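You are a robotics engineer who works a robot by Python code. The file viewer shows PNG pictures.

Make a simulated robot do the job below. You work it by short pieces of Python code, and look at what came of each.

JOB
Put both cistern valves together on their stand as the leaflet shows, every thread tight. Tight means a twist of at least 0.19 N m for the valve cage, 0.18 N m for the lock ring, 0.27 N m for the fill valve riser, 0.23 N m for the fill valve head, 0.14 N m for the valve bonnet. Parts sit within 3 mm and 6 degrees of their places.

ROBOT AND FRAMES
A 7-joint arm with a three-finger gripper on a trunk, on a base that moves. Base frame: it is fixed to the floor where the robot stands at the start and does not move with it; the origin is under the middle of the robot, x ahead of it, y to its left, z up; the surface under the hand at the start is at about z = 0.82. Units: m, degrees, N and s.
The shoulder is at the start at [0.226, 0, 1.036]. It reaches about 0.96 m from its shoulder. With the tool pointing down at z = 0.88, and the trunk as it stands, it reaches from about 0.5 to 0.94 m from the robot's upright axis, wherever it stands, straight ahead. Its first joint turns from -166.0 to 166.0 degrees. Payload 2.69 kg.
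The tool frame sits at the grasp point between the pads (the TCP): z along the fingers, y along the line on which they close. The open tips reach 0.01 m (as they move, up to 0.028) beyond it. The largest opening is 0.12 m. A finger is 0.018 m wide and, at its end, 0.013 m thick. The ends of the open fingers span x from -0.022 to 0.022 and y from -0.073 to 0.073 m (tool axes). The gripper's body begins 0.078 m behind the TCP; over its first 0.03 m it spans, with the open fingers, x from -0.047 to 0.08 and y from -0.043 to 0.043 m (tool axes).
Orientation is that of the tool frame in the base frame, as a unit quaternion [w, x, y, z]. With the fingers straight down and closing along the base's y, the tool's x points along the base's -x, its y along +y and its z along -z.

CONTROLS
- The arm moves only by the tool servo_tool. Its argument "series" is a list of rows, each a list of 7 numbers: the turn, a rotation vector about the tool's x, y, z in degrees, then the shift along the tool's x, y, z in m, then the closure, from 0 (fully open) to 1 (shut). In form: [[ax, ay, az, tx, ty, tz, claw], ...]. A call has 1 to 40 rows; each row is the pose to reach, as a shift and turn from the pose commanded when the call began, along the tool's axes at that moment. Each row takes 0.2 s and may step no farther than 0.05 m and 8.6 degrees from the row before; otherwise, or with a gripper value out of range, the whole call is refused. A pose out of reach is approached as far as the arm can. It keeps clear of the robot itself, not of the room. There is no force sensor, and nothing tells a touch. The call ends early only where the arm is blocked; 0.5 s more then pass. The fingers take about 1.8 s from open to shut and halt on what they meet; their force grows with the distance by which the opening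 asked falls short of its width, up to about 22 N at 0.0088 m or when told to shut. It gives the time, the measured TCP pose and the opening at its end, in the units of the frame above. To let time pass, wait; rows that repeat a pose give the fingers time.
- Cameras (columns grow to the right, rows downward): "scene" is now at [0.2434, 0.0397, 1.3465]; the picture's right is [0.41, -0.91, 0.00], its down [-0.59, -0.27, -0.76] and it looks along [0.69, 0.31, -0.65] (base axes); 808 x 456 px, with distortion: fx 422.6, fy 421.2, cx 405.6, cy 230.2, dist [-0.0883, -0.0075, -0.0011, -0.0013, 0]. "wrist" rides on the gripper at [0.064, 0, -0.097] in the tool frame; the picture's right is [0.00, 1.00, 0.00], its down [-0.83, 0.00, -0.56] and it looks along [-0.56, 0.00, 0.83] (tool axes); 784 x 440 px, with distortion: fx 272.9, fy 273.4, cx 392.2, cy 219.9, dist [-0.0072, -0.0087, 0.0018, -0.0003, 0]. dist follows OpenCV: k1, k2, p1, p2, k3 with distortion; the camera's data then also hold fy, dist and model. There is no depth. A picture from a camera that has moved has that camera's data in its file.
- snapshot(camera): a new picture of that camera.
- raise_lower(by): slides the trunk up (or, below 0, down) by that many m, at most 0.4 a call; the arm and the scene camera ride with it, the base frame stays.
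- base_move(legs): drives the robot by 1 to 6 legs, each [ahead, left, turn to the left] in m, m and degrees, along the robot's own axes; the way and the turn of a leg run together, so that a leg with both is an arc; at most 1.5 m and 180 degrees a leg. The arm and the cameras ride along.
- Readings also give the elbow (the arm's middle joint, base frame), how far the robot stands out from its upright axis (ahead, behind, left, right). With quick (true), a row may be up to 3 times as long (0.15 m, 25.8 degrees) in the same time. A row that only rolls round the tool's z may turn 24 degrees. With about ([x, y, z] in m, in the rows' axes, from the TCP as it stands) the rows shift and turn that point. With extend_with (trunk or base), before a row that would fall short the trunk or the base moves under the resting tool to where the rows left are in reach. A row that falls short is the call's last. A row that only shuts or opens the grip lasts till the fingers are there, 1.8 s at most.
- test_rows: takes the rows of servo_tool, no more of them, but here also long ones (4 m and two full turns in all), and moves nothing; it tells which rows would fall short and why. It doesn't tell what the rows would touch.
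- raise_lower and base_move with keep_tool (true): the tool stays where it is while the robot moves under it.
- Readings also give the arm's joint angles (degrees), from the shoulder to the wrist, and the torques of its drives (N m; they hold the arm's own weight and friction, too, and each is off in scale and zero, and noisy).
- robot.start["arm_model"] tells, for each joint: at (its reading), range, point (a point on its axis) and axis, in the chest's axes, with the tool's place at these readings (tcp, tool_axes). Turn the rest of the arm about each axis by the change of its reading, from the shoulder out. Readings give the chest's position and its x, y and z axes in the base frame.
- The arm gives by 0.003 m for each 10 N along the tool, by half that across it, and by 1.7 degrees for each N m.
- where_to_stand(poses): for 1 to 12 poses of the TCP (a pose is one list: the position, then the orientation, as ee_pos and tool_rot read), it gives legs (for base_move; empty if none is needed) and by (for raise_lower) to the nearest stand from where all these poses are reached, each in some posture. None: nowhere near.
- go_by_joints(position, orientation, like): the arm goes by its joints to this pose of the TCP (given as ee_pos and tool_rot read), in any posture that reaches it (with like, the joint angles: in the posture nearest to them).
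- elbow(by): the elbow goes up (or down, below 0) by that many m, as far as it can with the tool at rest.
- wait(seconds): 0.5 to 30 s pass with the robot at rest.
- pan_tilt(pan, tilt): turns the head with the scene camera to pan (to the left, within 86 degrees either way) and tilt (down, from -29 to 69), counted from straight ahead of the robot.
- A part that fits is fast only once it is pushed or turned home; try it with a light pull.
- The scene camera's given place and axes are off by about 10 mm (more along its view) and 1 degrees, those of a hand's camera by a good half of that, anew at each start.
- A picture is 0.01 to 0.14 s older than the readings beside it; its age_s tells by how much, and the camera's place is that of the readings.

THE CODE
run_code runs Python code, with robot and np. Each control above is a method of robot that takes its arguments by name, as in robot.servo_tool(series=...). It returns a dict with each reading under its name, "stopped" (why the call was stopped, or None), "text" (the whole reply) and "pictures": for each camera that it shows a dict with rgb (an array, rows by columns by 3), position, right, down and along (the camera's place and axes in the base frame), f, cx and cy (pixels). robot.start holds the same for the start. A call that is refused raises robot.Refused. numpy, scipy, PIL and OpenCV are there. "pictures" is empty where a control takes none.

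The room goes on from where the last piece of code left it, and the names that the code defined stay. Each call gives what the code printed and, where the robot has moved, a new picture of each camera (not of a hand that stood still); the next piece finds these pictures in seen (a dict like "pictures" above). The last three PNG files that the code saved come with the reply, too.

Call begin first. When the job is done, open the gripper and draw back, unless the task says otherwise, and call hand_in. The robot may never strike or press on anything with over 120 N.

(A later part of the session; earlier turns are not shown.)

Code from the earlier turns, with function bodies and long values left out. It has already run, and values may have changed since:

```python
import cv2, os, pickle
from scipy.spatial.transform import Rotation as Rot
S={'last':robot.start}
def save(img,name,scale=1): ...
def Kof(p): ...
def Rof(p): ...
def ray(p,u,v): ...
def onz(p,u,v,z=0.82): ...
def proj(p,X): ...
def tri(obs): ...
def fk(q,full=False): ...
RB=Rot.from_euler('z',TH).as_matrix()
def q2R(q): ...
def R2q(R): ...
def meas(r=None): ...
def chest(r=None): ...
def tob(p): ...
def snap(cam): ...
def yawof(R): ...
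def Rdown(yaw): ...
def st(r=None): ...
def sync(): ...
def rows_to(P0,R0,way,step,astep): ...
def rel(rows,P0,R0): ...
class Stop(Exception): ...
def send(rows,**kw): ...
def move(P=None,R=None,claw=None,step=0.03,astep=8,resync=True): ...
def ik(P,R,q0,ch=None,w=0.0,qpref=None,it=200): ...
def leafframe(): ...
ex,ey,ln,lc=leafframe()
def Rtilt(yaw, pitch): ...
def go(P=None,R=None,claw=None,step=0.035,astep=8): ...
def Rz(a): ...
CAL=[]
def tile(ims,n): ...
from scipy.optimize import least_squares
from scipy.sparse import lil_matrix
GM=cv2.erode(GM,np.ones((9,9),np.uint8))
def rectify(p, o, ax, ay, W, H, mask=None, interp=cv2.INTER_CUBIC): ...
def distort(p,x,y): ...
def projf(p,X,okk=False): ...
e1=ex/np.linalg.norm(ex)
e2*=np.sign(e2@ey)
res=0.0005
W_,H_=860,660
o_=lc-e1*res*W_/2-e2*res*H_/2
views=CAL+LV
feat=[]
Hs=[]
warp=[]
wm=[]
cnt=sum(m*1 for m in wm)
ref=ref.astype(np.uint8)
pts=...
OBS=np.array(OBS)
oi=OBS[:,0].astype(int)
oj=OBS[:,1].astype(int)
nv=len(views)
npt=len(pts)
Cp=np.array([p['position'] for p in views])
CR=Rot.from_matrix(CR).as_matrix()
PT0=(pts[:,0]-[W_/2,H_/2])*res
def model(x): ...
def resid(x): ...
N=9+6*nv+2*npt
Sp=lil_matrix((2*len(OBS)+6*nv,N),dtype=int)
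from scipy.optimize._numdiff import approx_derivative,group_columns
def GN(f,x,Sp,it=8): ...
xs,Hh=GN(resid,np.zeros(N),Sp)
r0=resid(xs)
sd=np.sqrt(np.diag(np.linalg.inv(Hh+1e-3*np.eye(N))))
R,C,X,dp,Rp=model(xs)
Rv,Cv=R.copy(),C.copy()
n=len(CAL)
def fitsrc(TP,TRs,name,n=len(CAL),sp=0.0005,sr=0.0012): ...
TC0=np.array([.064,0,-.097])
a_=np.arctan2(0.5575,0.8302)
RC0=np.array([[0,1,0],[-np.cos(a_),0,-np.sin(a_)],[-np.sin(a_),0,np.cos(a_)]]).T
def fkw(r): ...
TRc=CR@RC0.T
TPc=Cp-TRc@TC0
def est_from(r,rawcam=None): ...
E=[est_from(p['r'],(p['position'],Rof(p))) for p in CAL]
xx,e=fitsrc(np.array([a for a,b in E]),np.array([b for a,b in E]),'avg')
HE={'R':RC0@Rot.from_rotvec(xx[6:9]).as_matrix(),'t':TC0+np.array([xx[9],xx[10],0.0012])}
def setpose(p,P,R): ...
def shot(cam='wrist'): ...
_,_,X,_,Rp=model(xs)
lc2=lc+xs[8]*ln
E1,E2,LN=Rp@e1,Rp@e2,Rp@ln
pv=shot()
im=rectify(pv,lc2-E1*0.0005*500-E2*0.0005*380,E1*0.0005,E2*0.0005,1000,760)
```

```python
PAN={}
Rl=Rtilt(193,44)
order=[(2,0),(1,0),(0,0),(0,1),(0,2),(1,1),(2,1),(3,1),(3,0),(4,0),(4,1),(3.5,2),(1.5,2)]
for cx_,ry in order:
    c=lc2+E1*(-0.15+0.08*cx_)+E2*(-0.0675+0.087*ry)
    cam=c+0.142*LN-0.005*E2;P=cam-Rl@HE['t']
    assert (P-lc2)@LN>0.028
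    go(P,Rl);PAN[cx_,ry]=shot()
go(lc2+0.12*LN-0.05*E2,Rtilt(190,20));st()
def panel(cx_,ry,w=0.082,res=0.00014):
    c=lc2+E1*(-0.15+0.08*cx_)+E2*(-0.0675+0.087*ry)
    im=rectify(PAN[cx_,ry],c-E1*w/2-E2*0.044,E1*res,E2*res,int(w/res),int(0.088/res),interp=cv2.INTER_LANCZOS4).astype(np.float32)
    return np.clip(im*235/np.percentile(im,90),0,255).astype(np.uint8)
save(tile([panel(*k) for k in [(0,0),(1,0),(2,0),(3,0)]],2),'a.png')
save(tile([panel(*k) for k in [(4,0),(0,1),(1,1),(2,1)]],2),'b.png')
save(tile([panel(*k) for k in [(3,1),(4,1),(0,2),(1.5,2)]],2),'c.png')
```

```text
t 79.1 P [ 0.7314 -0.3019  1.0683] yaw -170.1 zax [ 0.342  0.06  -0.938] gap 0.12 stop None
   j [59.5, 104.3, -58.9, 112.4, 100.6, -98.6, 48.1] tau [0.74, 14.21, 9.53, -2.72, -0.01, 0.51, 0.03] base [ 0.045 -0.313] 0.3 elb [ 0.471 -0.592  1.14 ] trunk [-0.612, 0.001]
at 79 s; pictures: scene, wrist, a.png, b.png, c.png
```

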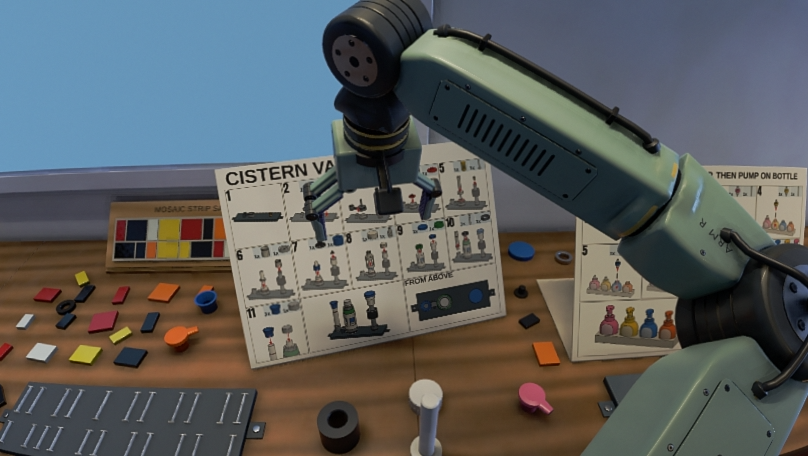

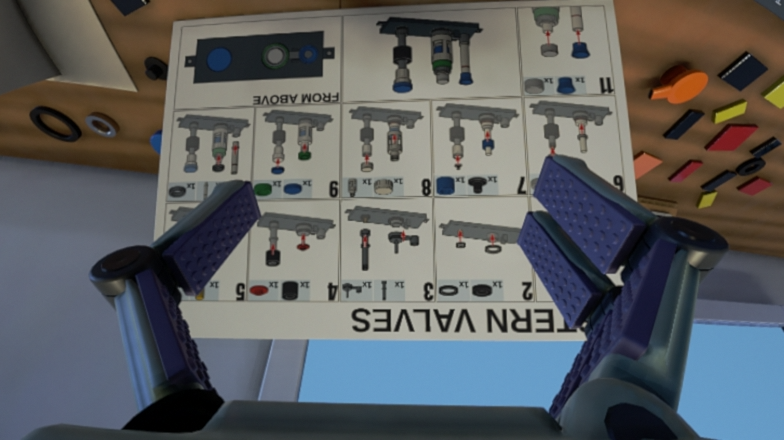

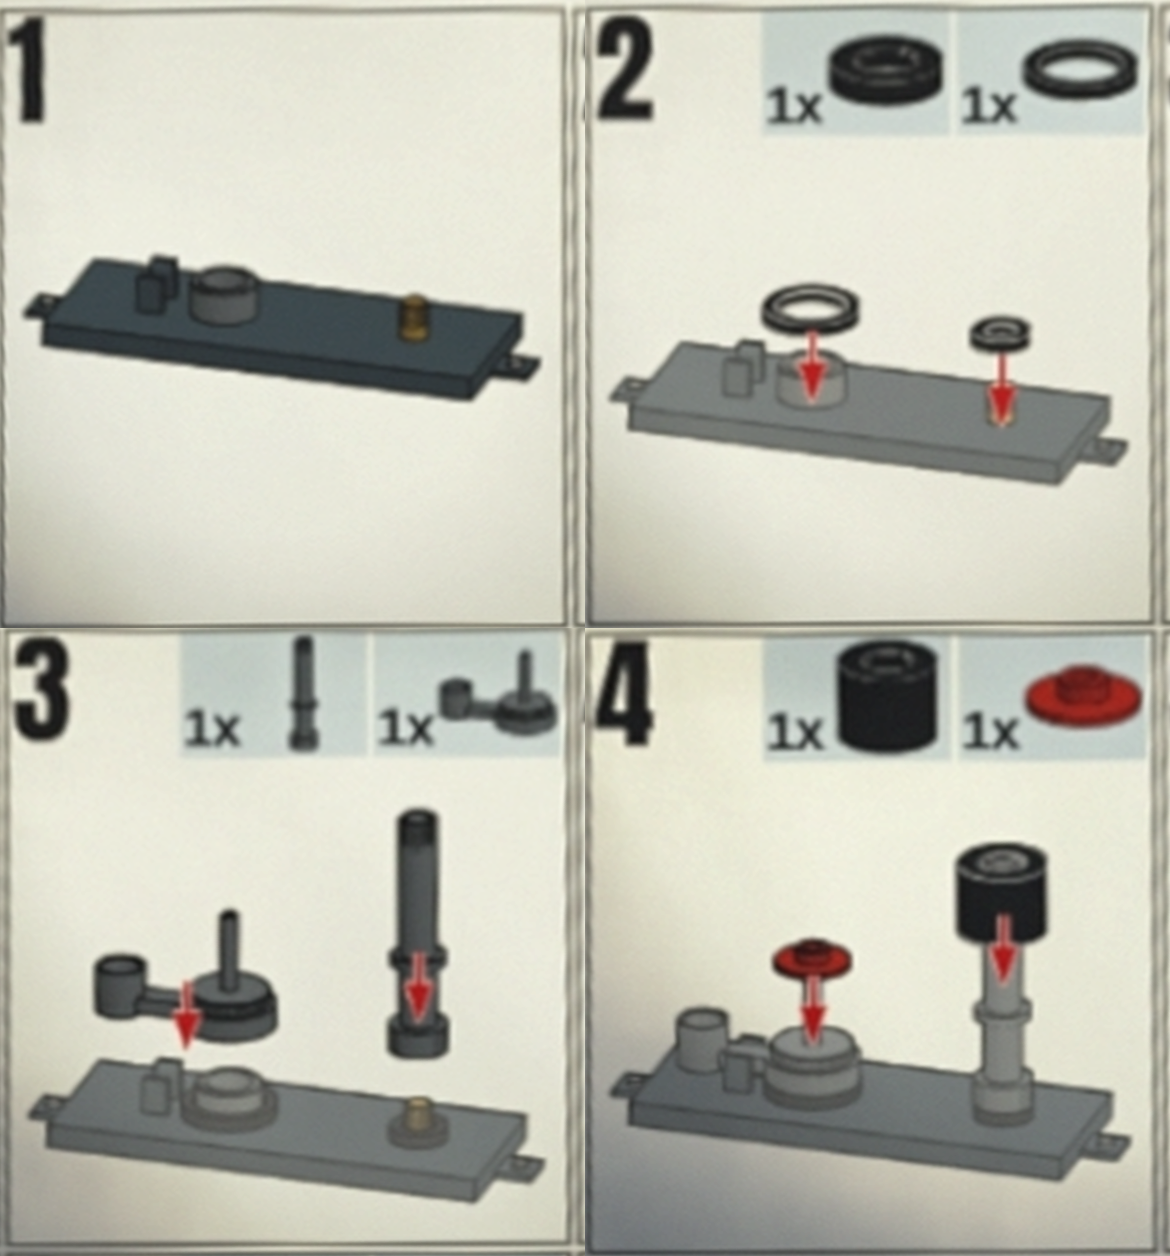

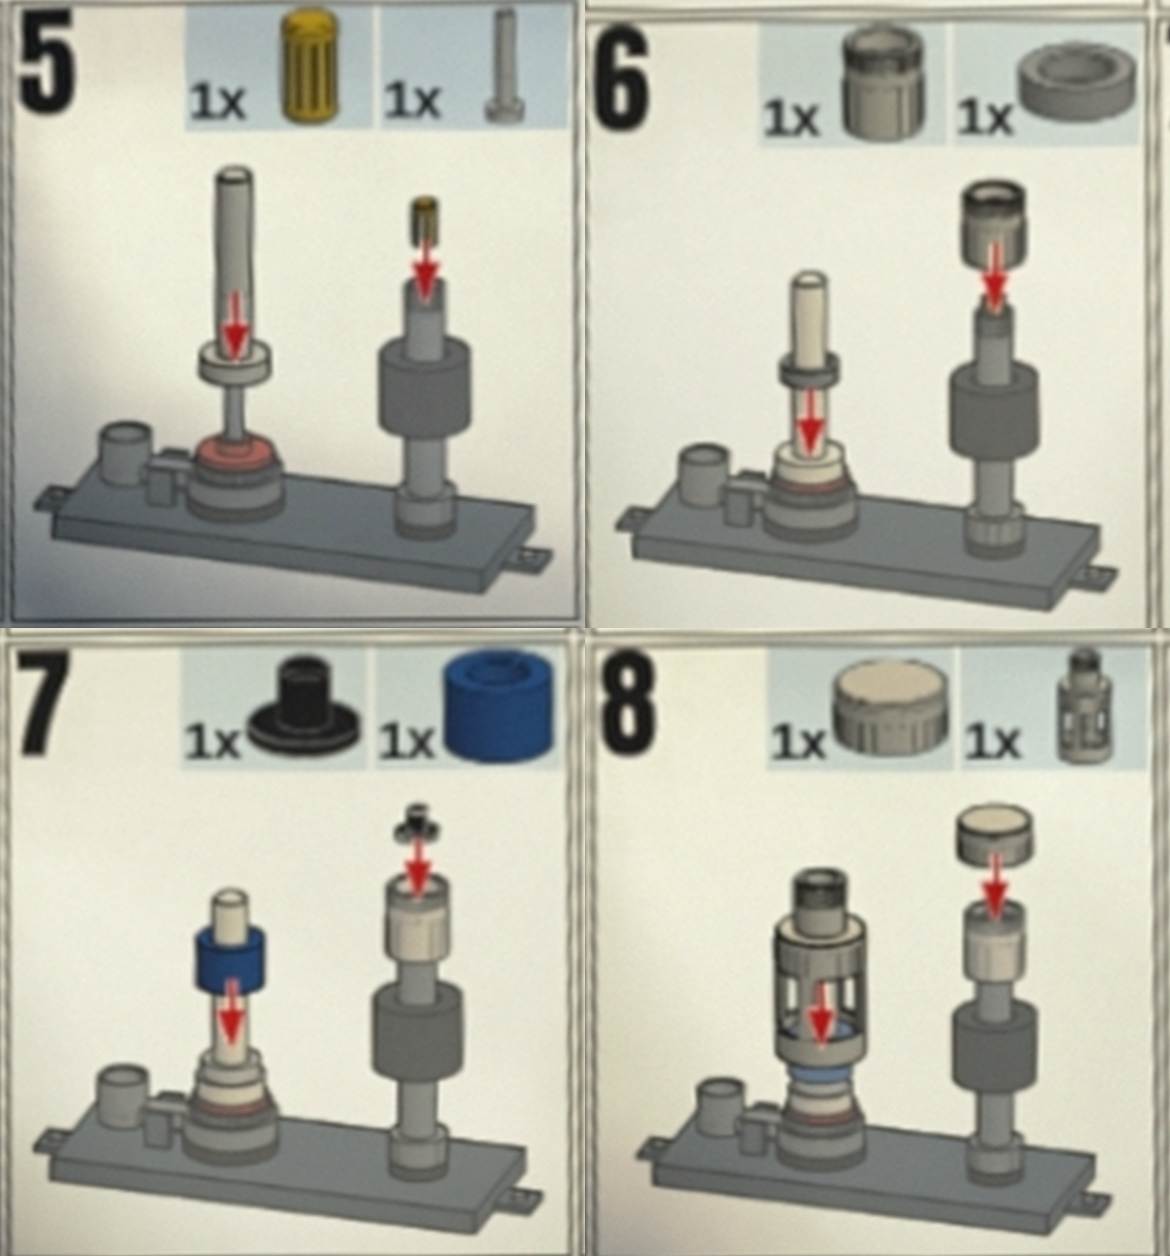

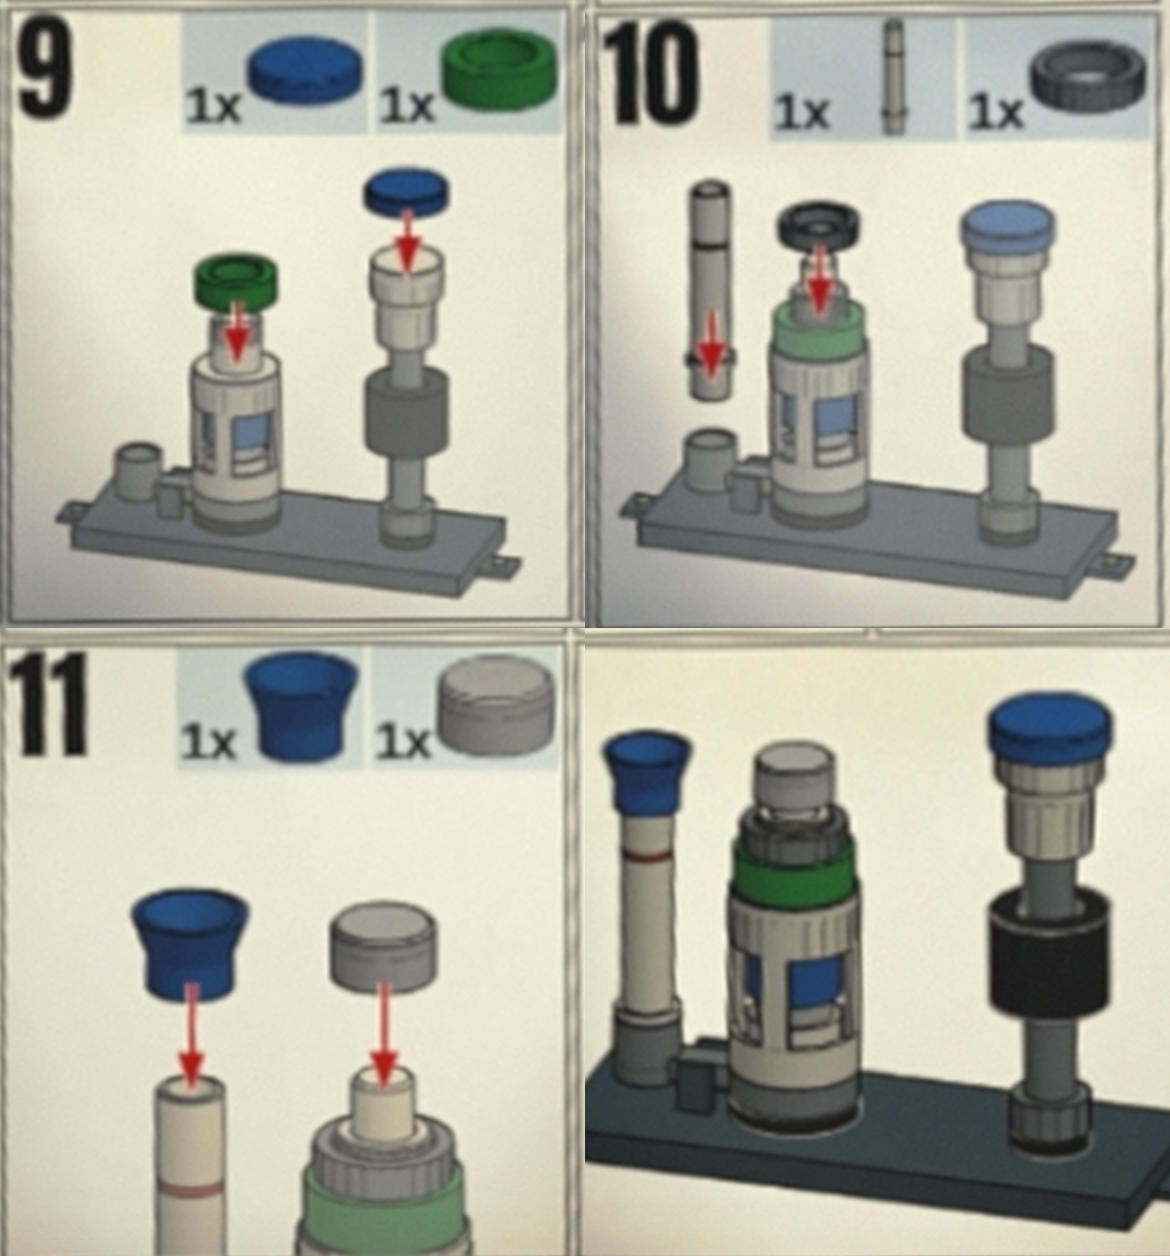

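```python
ZT=0.825
SUR=[]
go([0.70,-0.3,1.16],Rdown(180))
for P,y in [([0.8,-0.62,1.16],180),([0.9,-0.55,1.15],180),([0.88,-0.3,1.16],180),([0.85,-0.02,1.16],180),([0.66,0.1,1.16],180)]:
    q,e=ik(P,Rdown(y),S['last']['joint angles']);print(q.round(0),e)
    if e>1e-3: continue
    go(P,Rdown(y));st();SUR.append(shot())
save(tile([p['rgb'][::-1,::-1] for p in SUR],2),'a.png')
```

```text
[  48.  124.  -98.   30.  115. -115.  -14.] 5.878572465313795e-06
t 82.7 P [ 0.8024 -0.6223  1.1609] yaw -179.9 zax [ 0.002  0.006 -1.   ] gap 0.12 stop None
   j [45.9, 123.6, -99.2, 26.8, 114.5, -115.8, -15.9] tau [0.94, 23.78, 3.93, -1.54, 0.38, 0.1, 0.12] base [ 0.045 -0.313] 0.3 elb [ 0.505 -0.504  1.231] trunk [-0.612, 0.001]
[  23.  119. -112.    6.  115. -115.  -17.] 0.03526969700032878
[  18.  124.  -97.   32.  115. -115.   18.] 1.2148595546607932e-05
t 85.1 P [ 0.8806 -0.3025  1.1608] yaw 180.0 zax [ 0.  0. -1.] gap 0.12 stop None
   j [17.4, 123.1, -94.1, 31.3, 111.6, -115.8, 18.0] tau [0.5, 23.42, 5.4, -1.43, 0.51, 0.12, 0.14] base [ 0.045 -0.313] 0.3 elb [ 0.566 -0.367  1.23 ] trunk [-0.612, 0.001]
[ -17.  123. -113.   19.  122. -113.   36.] 0.019649822173249516
[ -14.  124.  -84.   54.  115. -114.   75.] 5.403332393860307e-07
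t 88.3 P [0.6585 0.0967 1.1604] yaw 180.0 zax [ 0.001 -0.003 -1.   ] gap 0.12 stop None
   j [-13.6, 123.4, -82.8, 54.7, 115.0, -114.0, 76.1] tau [0.88, 20.67, 7.72, -2.24, 0.49, 0.2, 0.1] base [ 0.045 -0.313] 0.3 elb [ 0.548 -0.206  1.237] trunk [-0.612, 0.001]
at 88 s; pictures: scene, wrist, a.png
```

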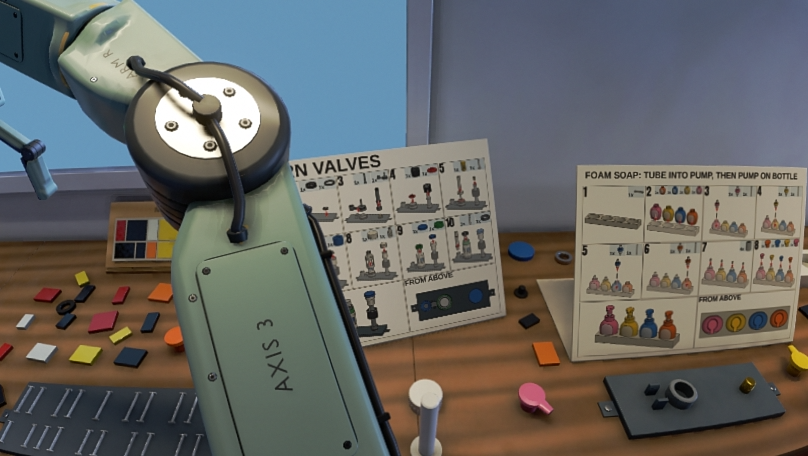

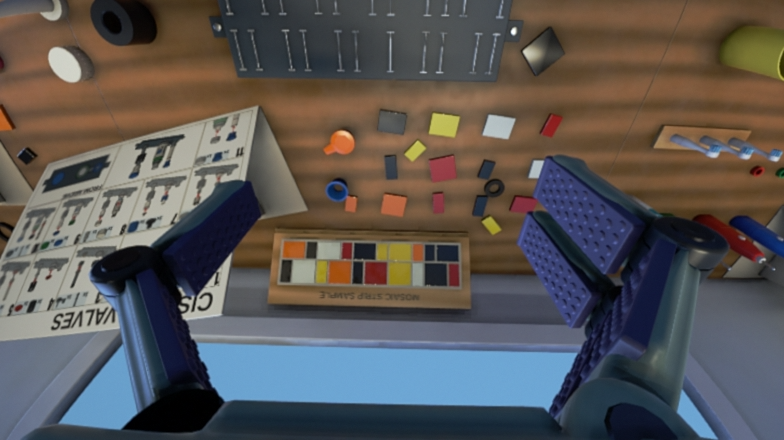

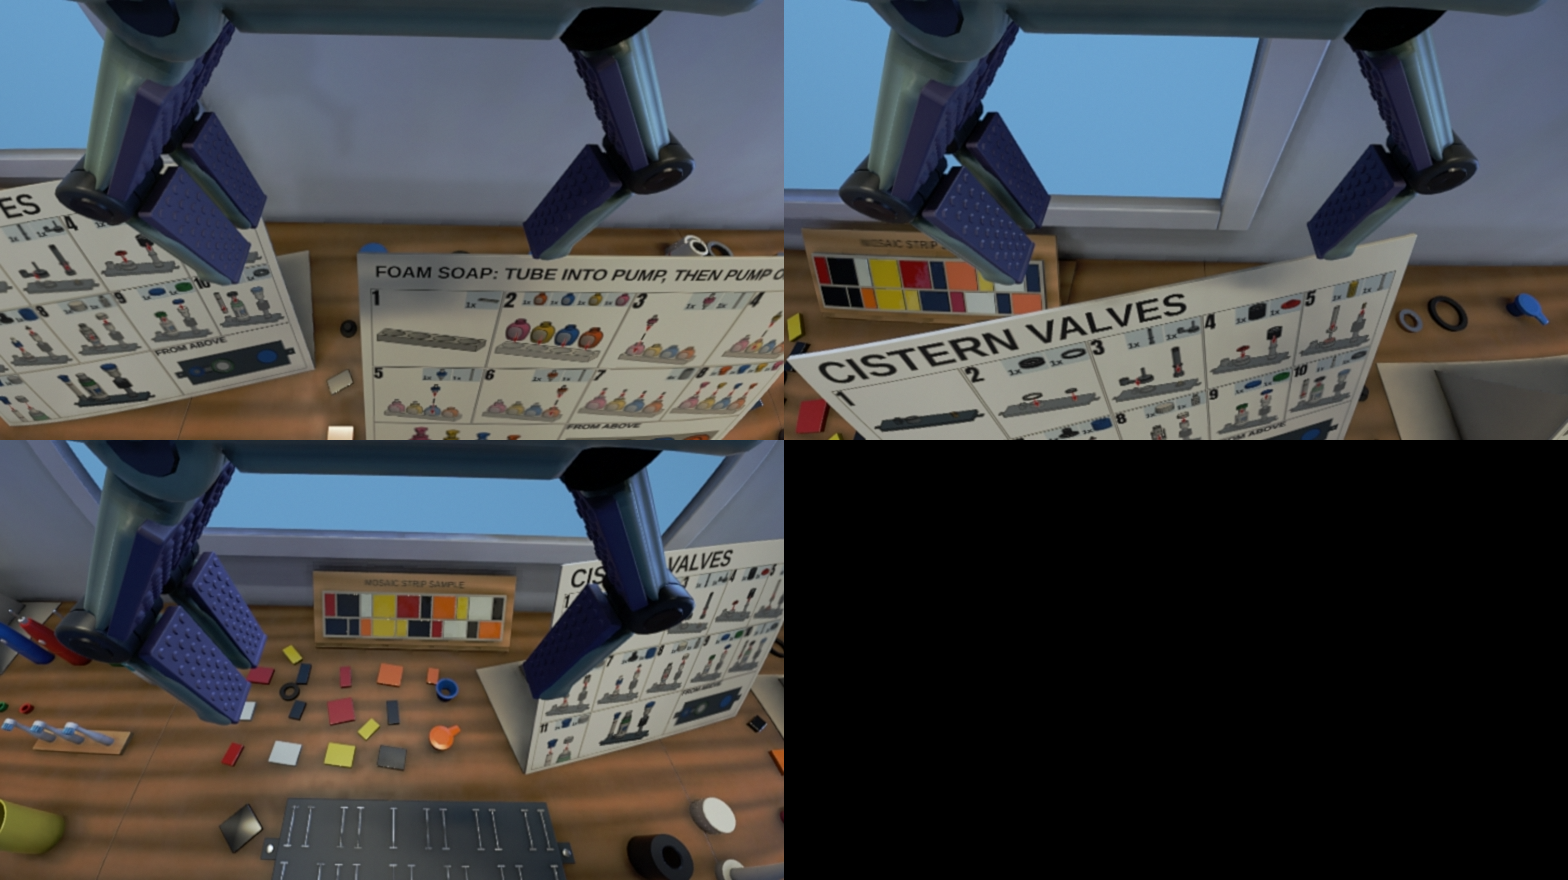

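```python
def basepose():
    cp,cR=chest();h=np.degrees(np.arctan2(cR[1,0],cR[0,0]))
    b=S['last']['robot x, y, heading'];bb=RB.T@[b[0],b[1],0]
    return bb[0],bb[1],h
def sync():
    S['P'],S['R']=est_from(S['last'])
def drive(u,v,h=0,**kw):
    bu,bv,bh=basepose();d=Rz(-bh)@[u-bu,v-bv,0];legs=[]
    n=int(np.ceil(np.hypot(d[0],d[1])/1.4))
    for i in range(max(n,1)): legs.append([float(d[0]/max(n,1)),float(d[1]/max(n,1)),0.])
    if abs(h-bh)>2: legs.append([0.,0.,float(h-bh)])
    r=robot.base_move(legs=legs,**kw);S['last']=r;sync();st()
    if r['stopped']: raise Stop(r['stopped'])
go([0.72,-0.3,1.16],Rdown(180))
drive(0.13,-0.6)
for P,y in [([0.95,-0.62,1.16],180),([0.93,-0.75,1.16],180),([0.93,-0.7,1.16],90),([0.75,-0.9,1.16],90),([0.8,-0.6,1.16],180)]:
    q,e=ik(P,Rdown(y),S['last']['joint angles']);print(q.round(0),e)
    if e>1e-3: continue
    go(P,Rdown(y));st();SUR.append(shot())
save(tile([p['rgb'][::-1,::-1] for p in SUR[3:]],2),'a.png')
```

```text
t 93.8 P [ 0.8043 -0.5948  1.1593] yaw 180.0 zax [ 0.003  0.001 -1.   ] gap 0.12 stop None
   j [49.7, 119.2, -63.6, 85.1, 120.1, -115.3, 49.6] tau [0.18, 15.8, 8.53, -2.55, 0.47, 0.09, 0.06] base [ 0.126 -0.605] 0.1 elb [ 0.576 -0.816  1.224] trunk [-0.612, 0.001]
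[  26.  123.  -88.   41.  112. -115.   21.] 8.863685733008723e-06
t 95.2 P [ 0.947  -0.6197  1.158 ] yaw -179.9 zax [-0.006  0.002 -1.   ] gap 0.12 stop None
   j [26.4, 122.4, -86.6, 41.8, 110.9, -115.7, 21.4] tau [0.87, 22.44, 6.66, -2.12, 0.32, 0.08, 0.08] base [ 0.125 -0.604] 0.1 elb [ 0.639 -0.705  1.229] trunk [-0.612, 0.001]
[  39.  123.  -89.   41.  113. -115.    8.] 7.787156501518086e-06
t 96.4 P [ 0.9278 -0.7491  1.1598] yaw 179.9 zax [ 0.003  0.003 -1.   ] gap 0.12 stop None
   j [39.9, 122.1, -85.7, 43.2, 110.7, -115.3, 9.5] tau [0.14, 22.23, 6.1, -1.53, 0.32, 0.02, 0.13] base [ 0.125 -0.604] 0.1 elb [ 0.607 -0.772  1.23 ] trunk [-0.612, 0.001]
[  38.  124.  -88.   47.  115. -114.  106.] 7.701961793231904e-07
t 99.1 P [ 0.9297 -0.6978  1.1604] yaw 90.1 zax [-0.001 -0.003 -1.   ] gap 0.12 stop None
   j [37.1, 124.4, -89.1, 46.5, 115.8, -113.7, 105.3] tau [0.85, 20.83, 6.6, -2.23, 0.37, 0.11, 0.01] base [ 0.125 -0.604] 0.1 elb [ 0.61  -0.755  1.242] trunk [-0.612, 0.001]
[  82.  121.  -70.   75.  118. -114.   95.] 1.136945843218891e-06
t 100.8 P [ 0.8018 -0.8419  1.1593] yaw 90.4 zax [ 0.001  0.003 -1.   ] gap 0.12 stop None
   j [70.9, 120.6, -71.0, 71.9, 116.0, -115.1, 102.1] tau [0.4, 18.41, 8.5, -2.63, 0.25, -0.02, 0.05] base [ 0.125 -0.604] 0.1 elb [ 0.484 -0.878  1.228] trunk [-0.612, 0.001]
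[  51.  120.  -64.   85.  121. -115.   49.] 5.9490614996223716e-06
t 103.6 P [ 0.8504 -0.5385  1.1569] yaw 179.8 zax [ 0.002 -0.005 -1.   ] gap 0.12 stop None
   j [36.7, 119.8, -69.6, 74.1, 115.6, -115.4, 49.0] tau [0.79, 17.49, 9.09, -1.9, 0.38, 0.13, 0.12] base [ 0.125 -0.604] 0.1 elb [ 0.618 -0.759  1.222] trunk [-0.612, 0.001]
at 104 s; pictures: scene, wrist, a.png
```

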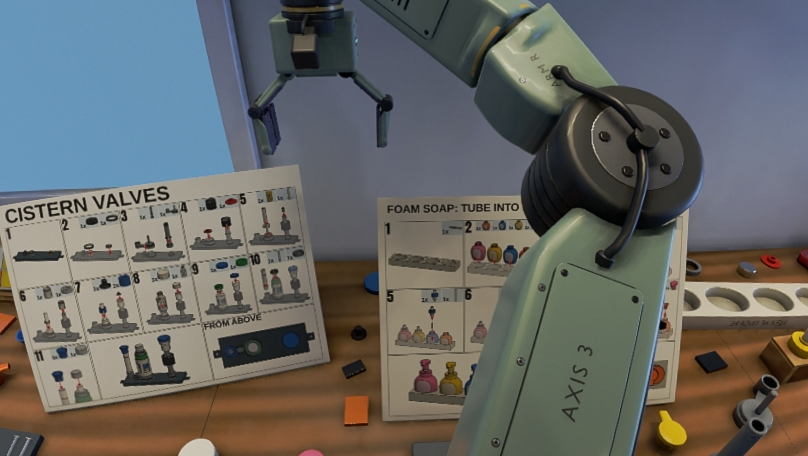

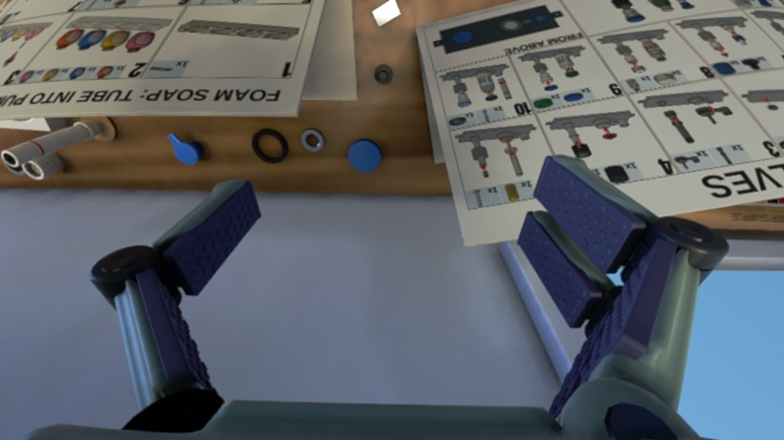

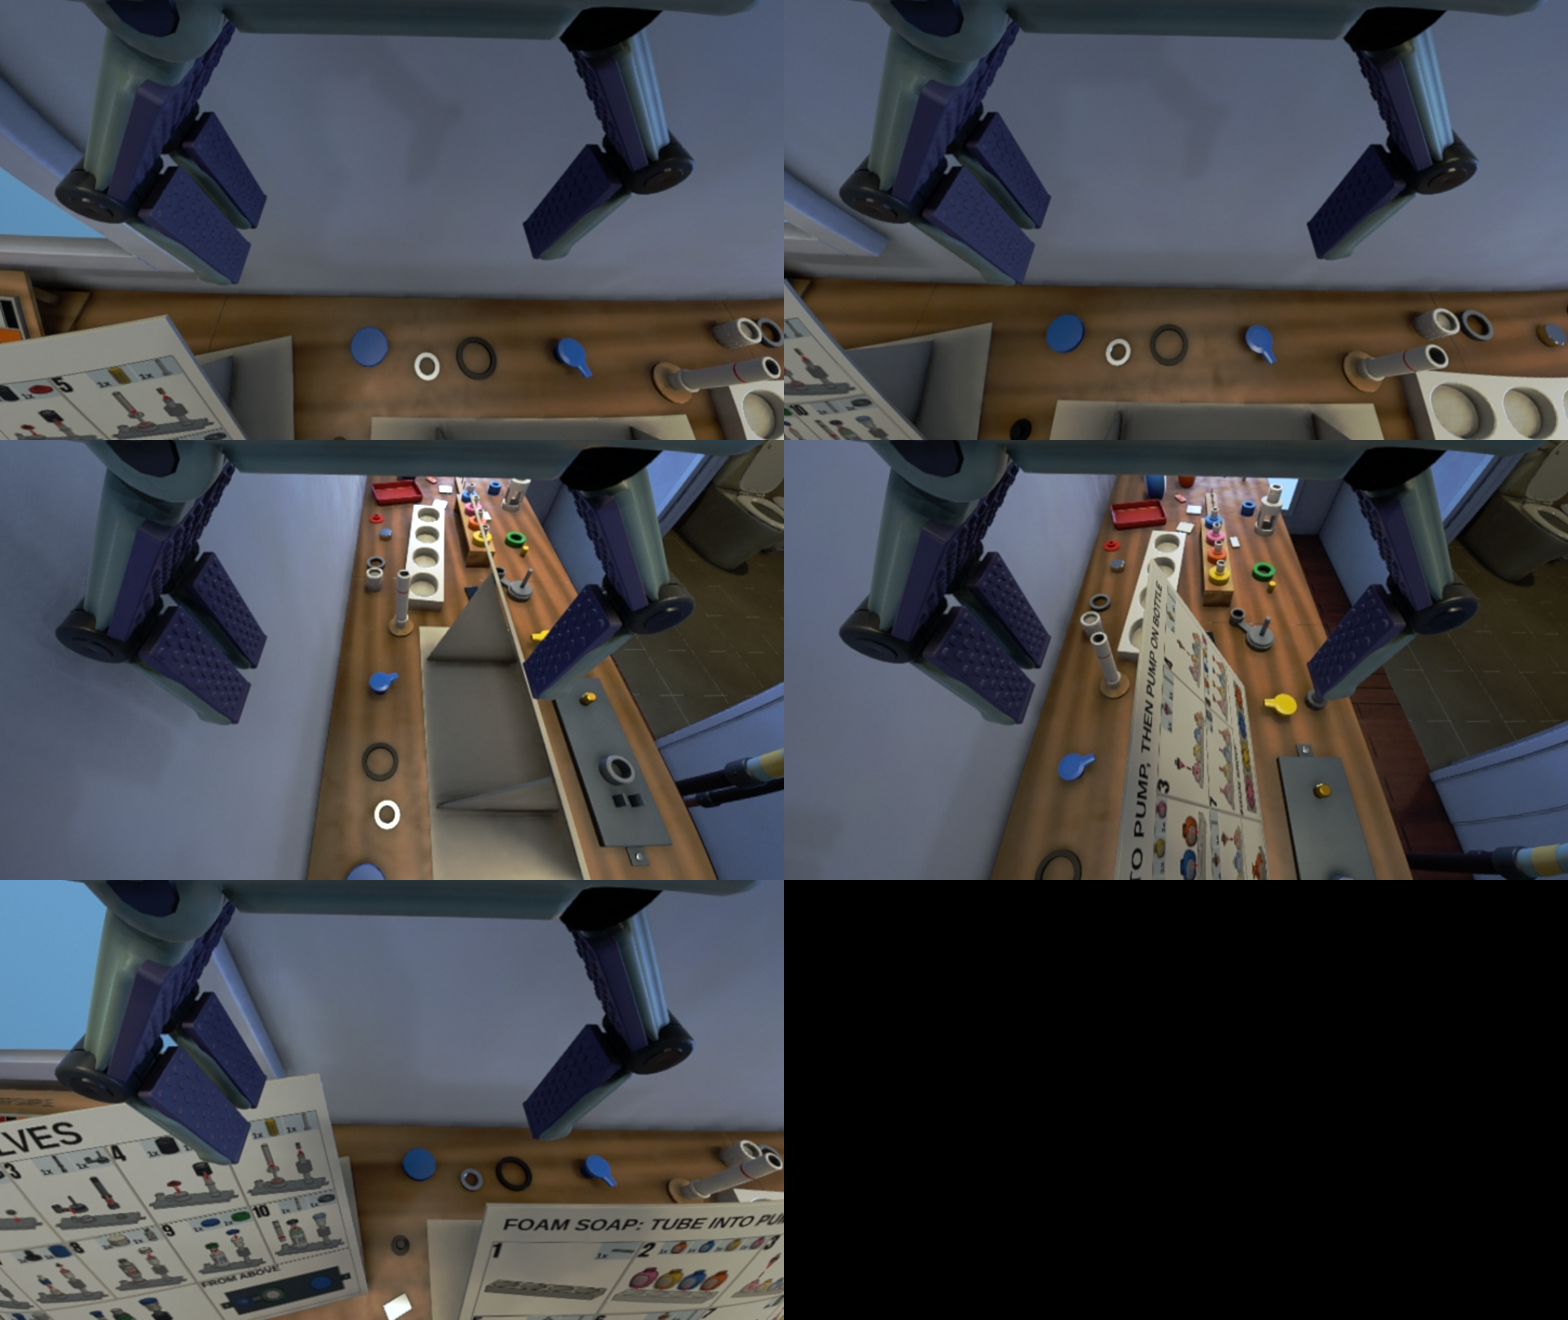

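```python
print(S['last']['text'])
def send(rows,tol=0.005,**kw):
    while rows:
        P0,R0=S['P'],S['R']
        n=0
        while n<min(40,len(rows)) and (n==0 or Rot.from_matrix(R0.T@rows[n][1]).magnitude()<np.radians(172)): n+=1
        ch,rows=rows[:n],rows[n:]
        r=robot.servo_tool(series=rel(ch,P0,R0),**kw);S['last']=r
        S['P'],S['R'],S['claw']=ch[-1]
        extra=[l for l in r['text'].split('\n') if l.split(':')[0] not in KNOWN]
        Pe,Re=est_from(r);err=np.linalg.norm(Pe-S['P']);ae=np.degrees(Rot.from_matrix(Re@S['R'].T).magnitude())
        if extra: print('NOTE',extra)
        if r['stopped'] or (extra and any('short' in l for l in extra)) or err>tol or ae>400*tol:
            print('STOPPED:',r['stopped'],'err',((Pe-S['P'])*1000).round(1),round(ae,1));S['aim']=(S['P'],S['R']);sync();raise Stop(r['stopped'])
    return r
KNOWN={'time','ee_pos','tool_rot','finger_gap','joint angles','joint torques','elbow','trunk travel left (down, up)','robot x, y, heading','stands out','chest position','chest axes','head pan, tilt'}
sync()
def test(way,step=0.035,astep=8):
    rows=rows_to(S['P'],S['R'],way,step,astep)
    return robot.test_rows(series=rel(rows[:40],S['P'],S['R']))
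t=test([([0.75,-0.95,1.16],Rdown(180),None)]);print(t)
t=test([([0.75,-0.95,1.14],Rdown(180),None)]);print(t)
```

```text
time: 103.6
ee_pos: [1.0011, 0.1045, 1.1569]
tool_rot: [0.002, -0.326, 0.945, -0.002]
finger_gap: 0.12
joint angles: [36.7, 119.8, -69.6, 74.1, 115.6, -115.4, 49.0]
joint torques: [0.79, 17.49, 9.09, -1.9, 0.38, 0.13, 0.12]
elbow: [0.9554, -0.2125, 1.2222]
joints allow a turn about the tool's z of: [120.0, -220.0]
trunk travel left (down, up): [-0.612, 0.001]
robot x, y, heading: [0.4727, -0.3964, 38.4]
stands out: [0.777, 0.306, 0.306, 0.306]
chest position: [0.5704, -0.3197, 1.0358]
chest axes: [[0.7819, 0.6234, 0.0], [-0.6234, 0.7819, 0.0001], [0.0, -0.0001, 1.0]]
head pan, tilt: [-2.9, 35.1]
{'stopped': None, 'text': "would fall short: row 9, 10, 11, 12, 13 (row 9: the arm would meet the robot's body; short by 0.027 m and 0.0 degrees; another posture of the arm reaches the last pose; with extend_with the robot looks for a place from which the rows are in reach)", 'would fall short': "row 9, 10, 11, 12, 13 (row 9: the arm would meet the robot's body; short by 0.027 m and 0.0 degrees; another posture of the arm reaches the last pose; with extend_with the robot looks for a place from which the rows are in reach)", 'pictures': {}}
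{'stopped': None, 'text': "would fall short: row 10, 11, 12, 13 (row 10: the arm would meet the robot's body; short by 0.024 m and 0.0 degrees; another posture of the arm reaches the last pose; with extend_with the robot looks for a place from which the rows are in reach)", 'would fall short': "row 10, 11, 12, 13 (row 10: the arm would meet the robot's body; short by 0.024 m and 0.0 degrees; another posture of the arm reaches the last pose; with extend_with the robot looks for a place from which the rows are in reach)", 'pictures': {}}
at 104 s; pictures: scene, wrist
```

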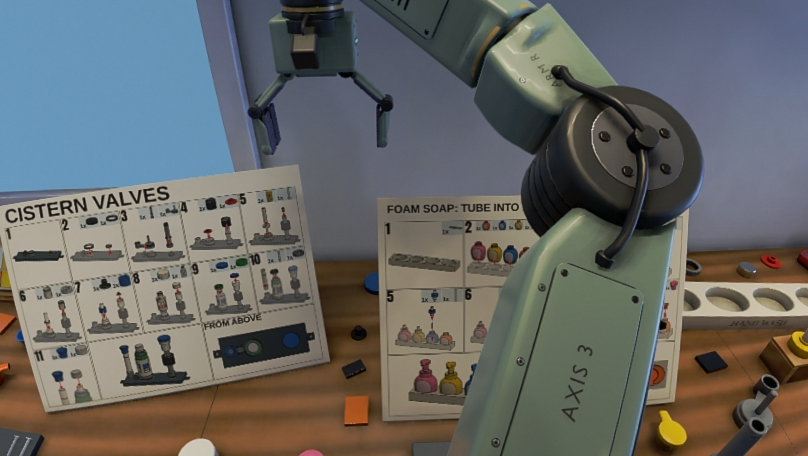

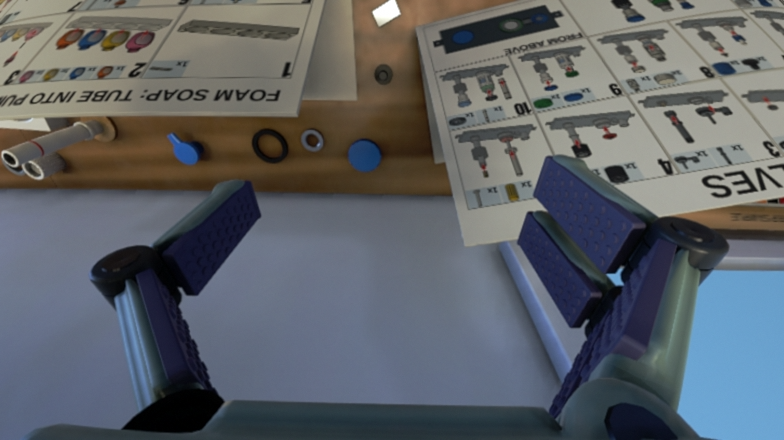

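```python
KNOWN.add("joints allow a turn about the tool's z of")
def path(way,step=0.035,astep=8,check=True,**kw):
    rows=rows_to(S['P'],S['R'],way,step,astep)
    if check:
        t=robot.test_rows(series=rel(rows[:40],S['P'],S['R'])) if all(Rot.from_matrix(S['R'].T@r_[1]).magnitude()<np.radians(175) for r_ in rows[:40]) else {}
        w=t.get('would fall short')
        if w and 'row' in str(w) and not str(w).startswith('no'): print('PRETEST',w);raise Stop('pretest')
    return send(rows,**kw)
def go(P=None,R=None,claw=None,step=0.035,astep=8,**kw): return path([(P,R,claw)],step,astep,**kw)
print(test([([0.8,-0.55,1.15],Rdown(180),None)]))
go([0.8,-0.55,1.15],Rdown(180))
drive(0.13,-1.1)
k0=len(SUR)
for P in ([0.64,-1.0,1.15],[0.8,-0.9,1.15],[0.94,-0.95,1.15],[0.94,-1.15,1.15],[0.78,-1.15,1.15]):
    go(P,Rdown(180));st();SUR.append(shot())
save(tile([p['rgb'][::-1,::-1] for p in SUR[k0:]],2),'a.png')
```

```text
{'stopped': None, 'text': 'every row is in reach', 'every row is in reach': '', 'pictures': {}}
t 108.8 P [ 0.8038 -1.0427  1.1484] yaw 179.5 zax [-0.002  0.005 -1.   ] gap 0.12 stop None
   j [45.0, 118.8, -64.6, 86.4, 120.5, -113.8, 55.1] tau [0.58, 15.85, 8.67, -3.15, 0.35, -0.03, 0.06] base [ 0.128 -1.091] 0.1 elb [ 0.592 -1.29   1.222] trunk [-0.612, 0.002]
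t 110.4 P [ 0.6383 -0.9999  1.1505] yaw 179.9 zax [ 0.006  0.004 -1.   ] gap 0.12 stop None
   j [53.0, 119.7, -47.4, 112.0, 136.5, -110.8, 79.8] tau [0.04, 10.79, 6.8, -4.9, 0.45, 0.01, 0.03] base [ 0.128 -1.091] 0.1 elb [ 0.554 -1.318  1.232] trunk [-0.612, 0.002]
t 112.0 P [ 0.8006 -0.9006  1.147 ] yaw 180.0 zax [-0.007 -0.002 -1.   ] gap 0.12 stop None
   j [24.7, 122.3, -71.7, 79.5, 121.1, -111.2, 65.9] tau [1.3, 15.84, 9.24, -2.89, 0.33, 0.09, 0.06] base [ 0.128 -1.091] 0.1 elb [ 0.638 -1.188  1.236] trunk [-0.612, 0.002]
t 113.5 P [ 0.9402 -0.9492  1.1496] yaw 179.9 zax [-0.006  0.002 -1.   ] gap 0.12 stop None
   j [10.1, 120.3, -84.1, 41.2, 107.6, -116.1, 36.7] tau [0.49, 22.76, 6.38, -1.43, 0.34, 0.1, 0.11] base [ 0.128 -1.091] 0.1 elb [ 0.665 -1.112  1.217] trunk [-0.612, 0.002]
t 115.2 P [ 0.9406 -1.1493  1.1513] yaw 179.9 zax [ 0.001  0.004 -1.   ] gap 0.12 stop None
   j [33.1, 120.0, -81.0, 47.9, 108.4, -115.8, 21.3] tau [0.19, 22.21, 6.55, -1.12, 0.36, -0.01, 0.09] base [ 0.128 -1.091] 0.1 elb [ 0.629 -1.234  1.218] trunk [-0.612, 0.002]
t 116.7 P [ 0.7805 -1.1498  1.1476] yaw 179.9 zax [ 0.007  0.002 -1.   ] gap 0.12 stop None
   j [63.5, 121.3, -64.0, 91.3, 124.4, -110.9, 41.7] tau [0.36, 13.72, 8.8, -3.37, 0.49, 0.01, 0.01] base [ 0.128 -1.091] 0.1 elb [ 0.516 -1.345  1.236] trunk [-0.612, 0.002]
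at 117 s; pictures: scene, wrist, a.png
```

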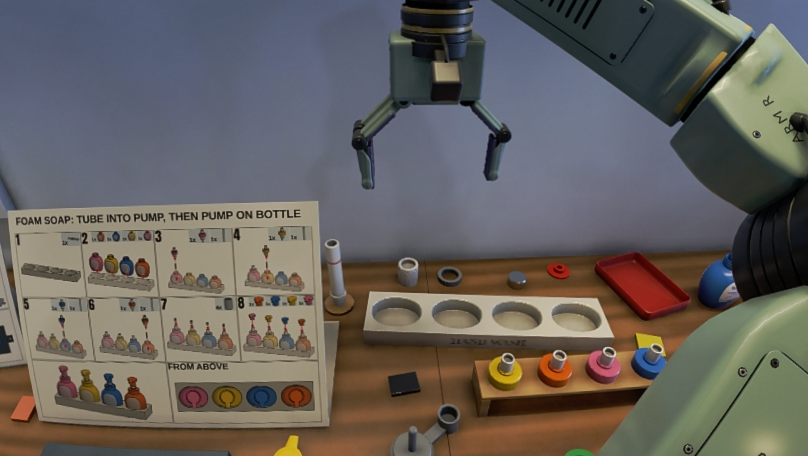

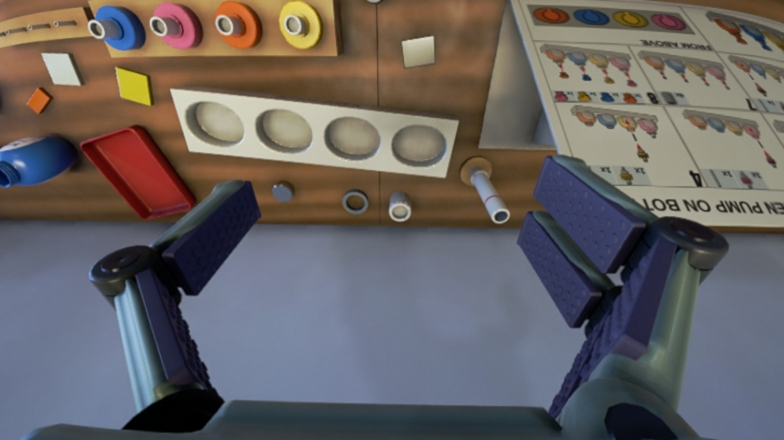

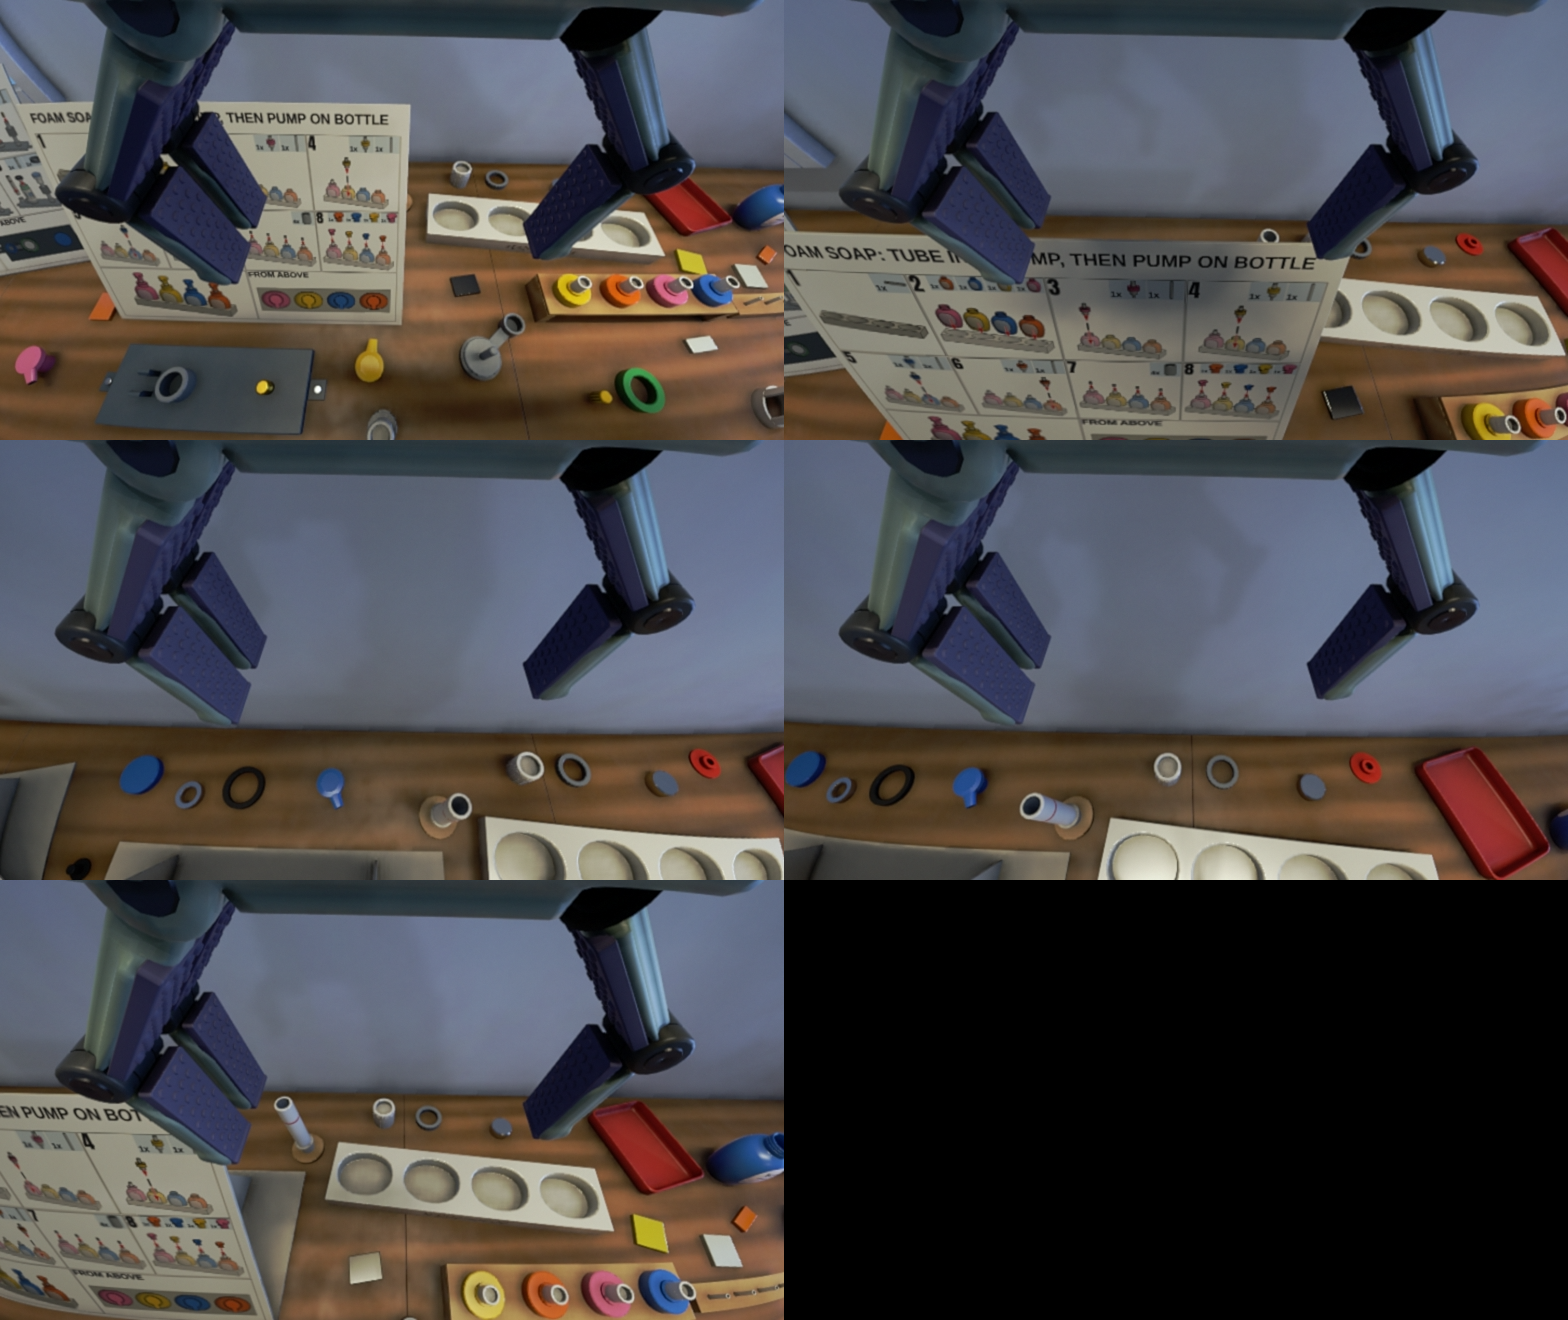

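```python
k0=len(SUR)
go([0.66,-1.08,1.15]);SUR.append(shot())
drive(0.12,-1.6)
for P in ([0.62,-1.35,1.13],[0.64,-1.55,1.13],[0.8,-1.58,1.15]):
    go(P,Rdown(180));st();SUR.append(shot())
go([0.7,-1.45,1.15])
r=robot.pan_tilt(pan=-10,tilt=45);S['last']=r
save(tile([p['rgb'][::-1,::-1] for p in SUR[k0:]],2),'a.png')
def ortho(pics,u0,u1,v0,v1,res=0.001,z=None,mask=None):
    z=ZT if z is None else z
    W=int((v1-v0)/res);H=int((u1-u0)/res)
    out=np.zeros((H,W,3),np.uint8);best=np.full((H,W),1e9)
    xs,ys=np.meshgrid(np.arange(W),np.arange(H));U=u1-ys*res;V=v1-xs*res
    for p in pics:
        im,m,uv=rectify(p,np.array([u1,v1,z]),np.array([0,-res,0]),np.array([-res,0,0]),W,H,GM if mask is None else mask)
        d=np.hypot(U-p['position'][0],V-p['position'][1]);d[m==0]=1e9
        k=d<best;out[k]=im[k];best[k]=d[k]
    for u in np.arange(np.ceil(u0*10)/10,u1,0.1):
        y=int((u1-u)/res);out[y,::6]=255;cv2.putText(out,'%.1f'%u,(0,y),0,0.45,(255,255,0),1)
    for v in np.arange(np.ceil(v0*10)/10,v1,0.1):
        x=min(W-1,int((v1-v)/res));out[::6,x]=255;cv2.putText(out,'%.1f'%v,(x,12),0,0.45,(255,255,0),1)
    return out
save(np.vstack([ortho(SUR+[pv],0.45,1.08,-0.75,0.55),ortho(SUR,0.45,1.08,-1.85,-0.55)]),'b.png')
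```

```text
t 122.3 P [ 0.6523 -1.5804  1.1537] yaw -179.8 zax [ 0.003  0.003 -1.   ] gap 0.12 stop None
   j [69.2, 121.2, -48.9, 110.8, 136.8, -109.9, 62.1] tau [0.65, 10.5, 7.35, -4.79, 0.36, 0.04, 0.08] base [ 0.12  -1.593] 0.3 elb [ 0.476 -1.863  1.241] trunk [-0.611, 0.002]
t 124.2 P [ 0.6202 -1.353   1.1289] yaw -179.7 zax [-0.001 -0.002 -1.   ] gap 0.12 stop None
   j [23.9, 120.4, -57.8, 105.2, 129.9, -108.2, 96.8] tau [0.5, 11.74, 8.51, -4.0, 0.31, 0.19, 0.04] base [ 0.12  -1.593] 0.3 elb [ 0.634 -1.687  1.233] trunk [-0.611, 0.002]
t 125.9 P [ 0.6408 -1.5472  1.1284] yaw 179.9 zax [ 0.001  0.002 -1.   ] gap 0.12 stop None
   j [56.2, 111.4, -45.7, 115.4, 132.4, -115.4, 78.3] tau [0.17, 12.14, 7.06, -4.55, 0.32, -0.01, 0.11] base [ 0.12  -1.593] 0.3 elb [ 0.548 -1.853  1.185] trunk [-0.611, 0.002]
t 127.9 P [ 0.8023 -1.5784  1.1471] yaw 179.9 zax [ 0.002 -0.001 -1.   ] gap 0.12 stop None
   j [48.7, 117.5, -63.5, 86.3, 118.6, -115.1, 51.0] tau [0.3, 16.16, 8.57, -2.88, 0.3, 0.11, 0.12] base [ 0.12  -1.594] 0.3 elb [ 0.578 -1.806  1.212] trunk [-0.611, 0.002]
at 130 s; pictures: scene, wrist, a.png, b.png
```

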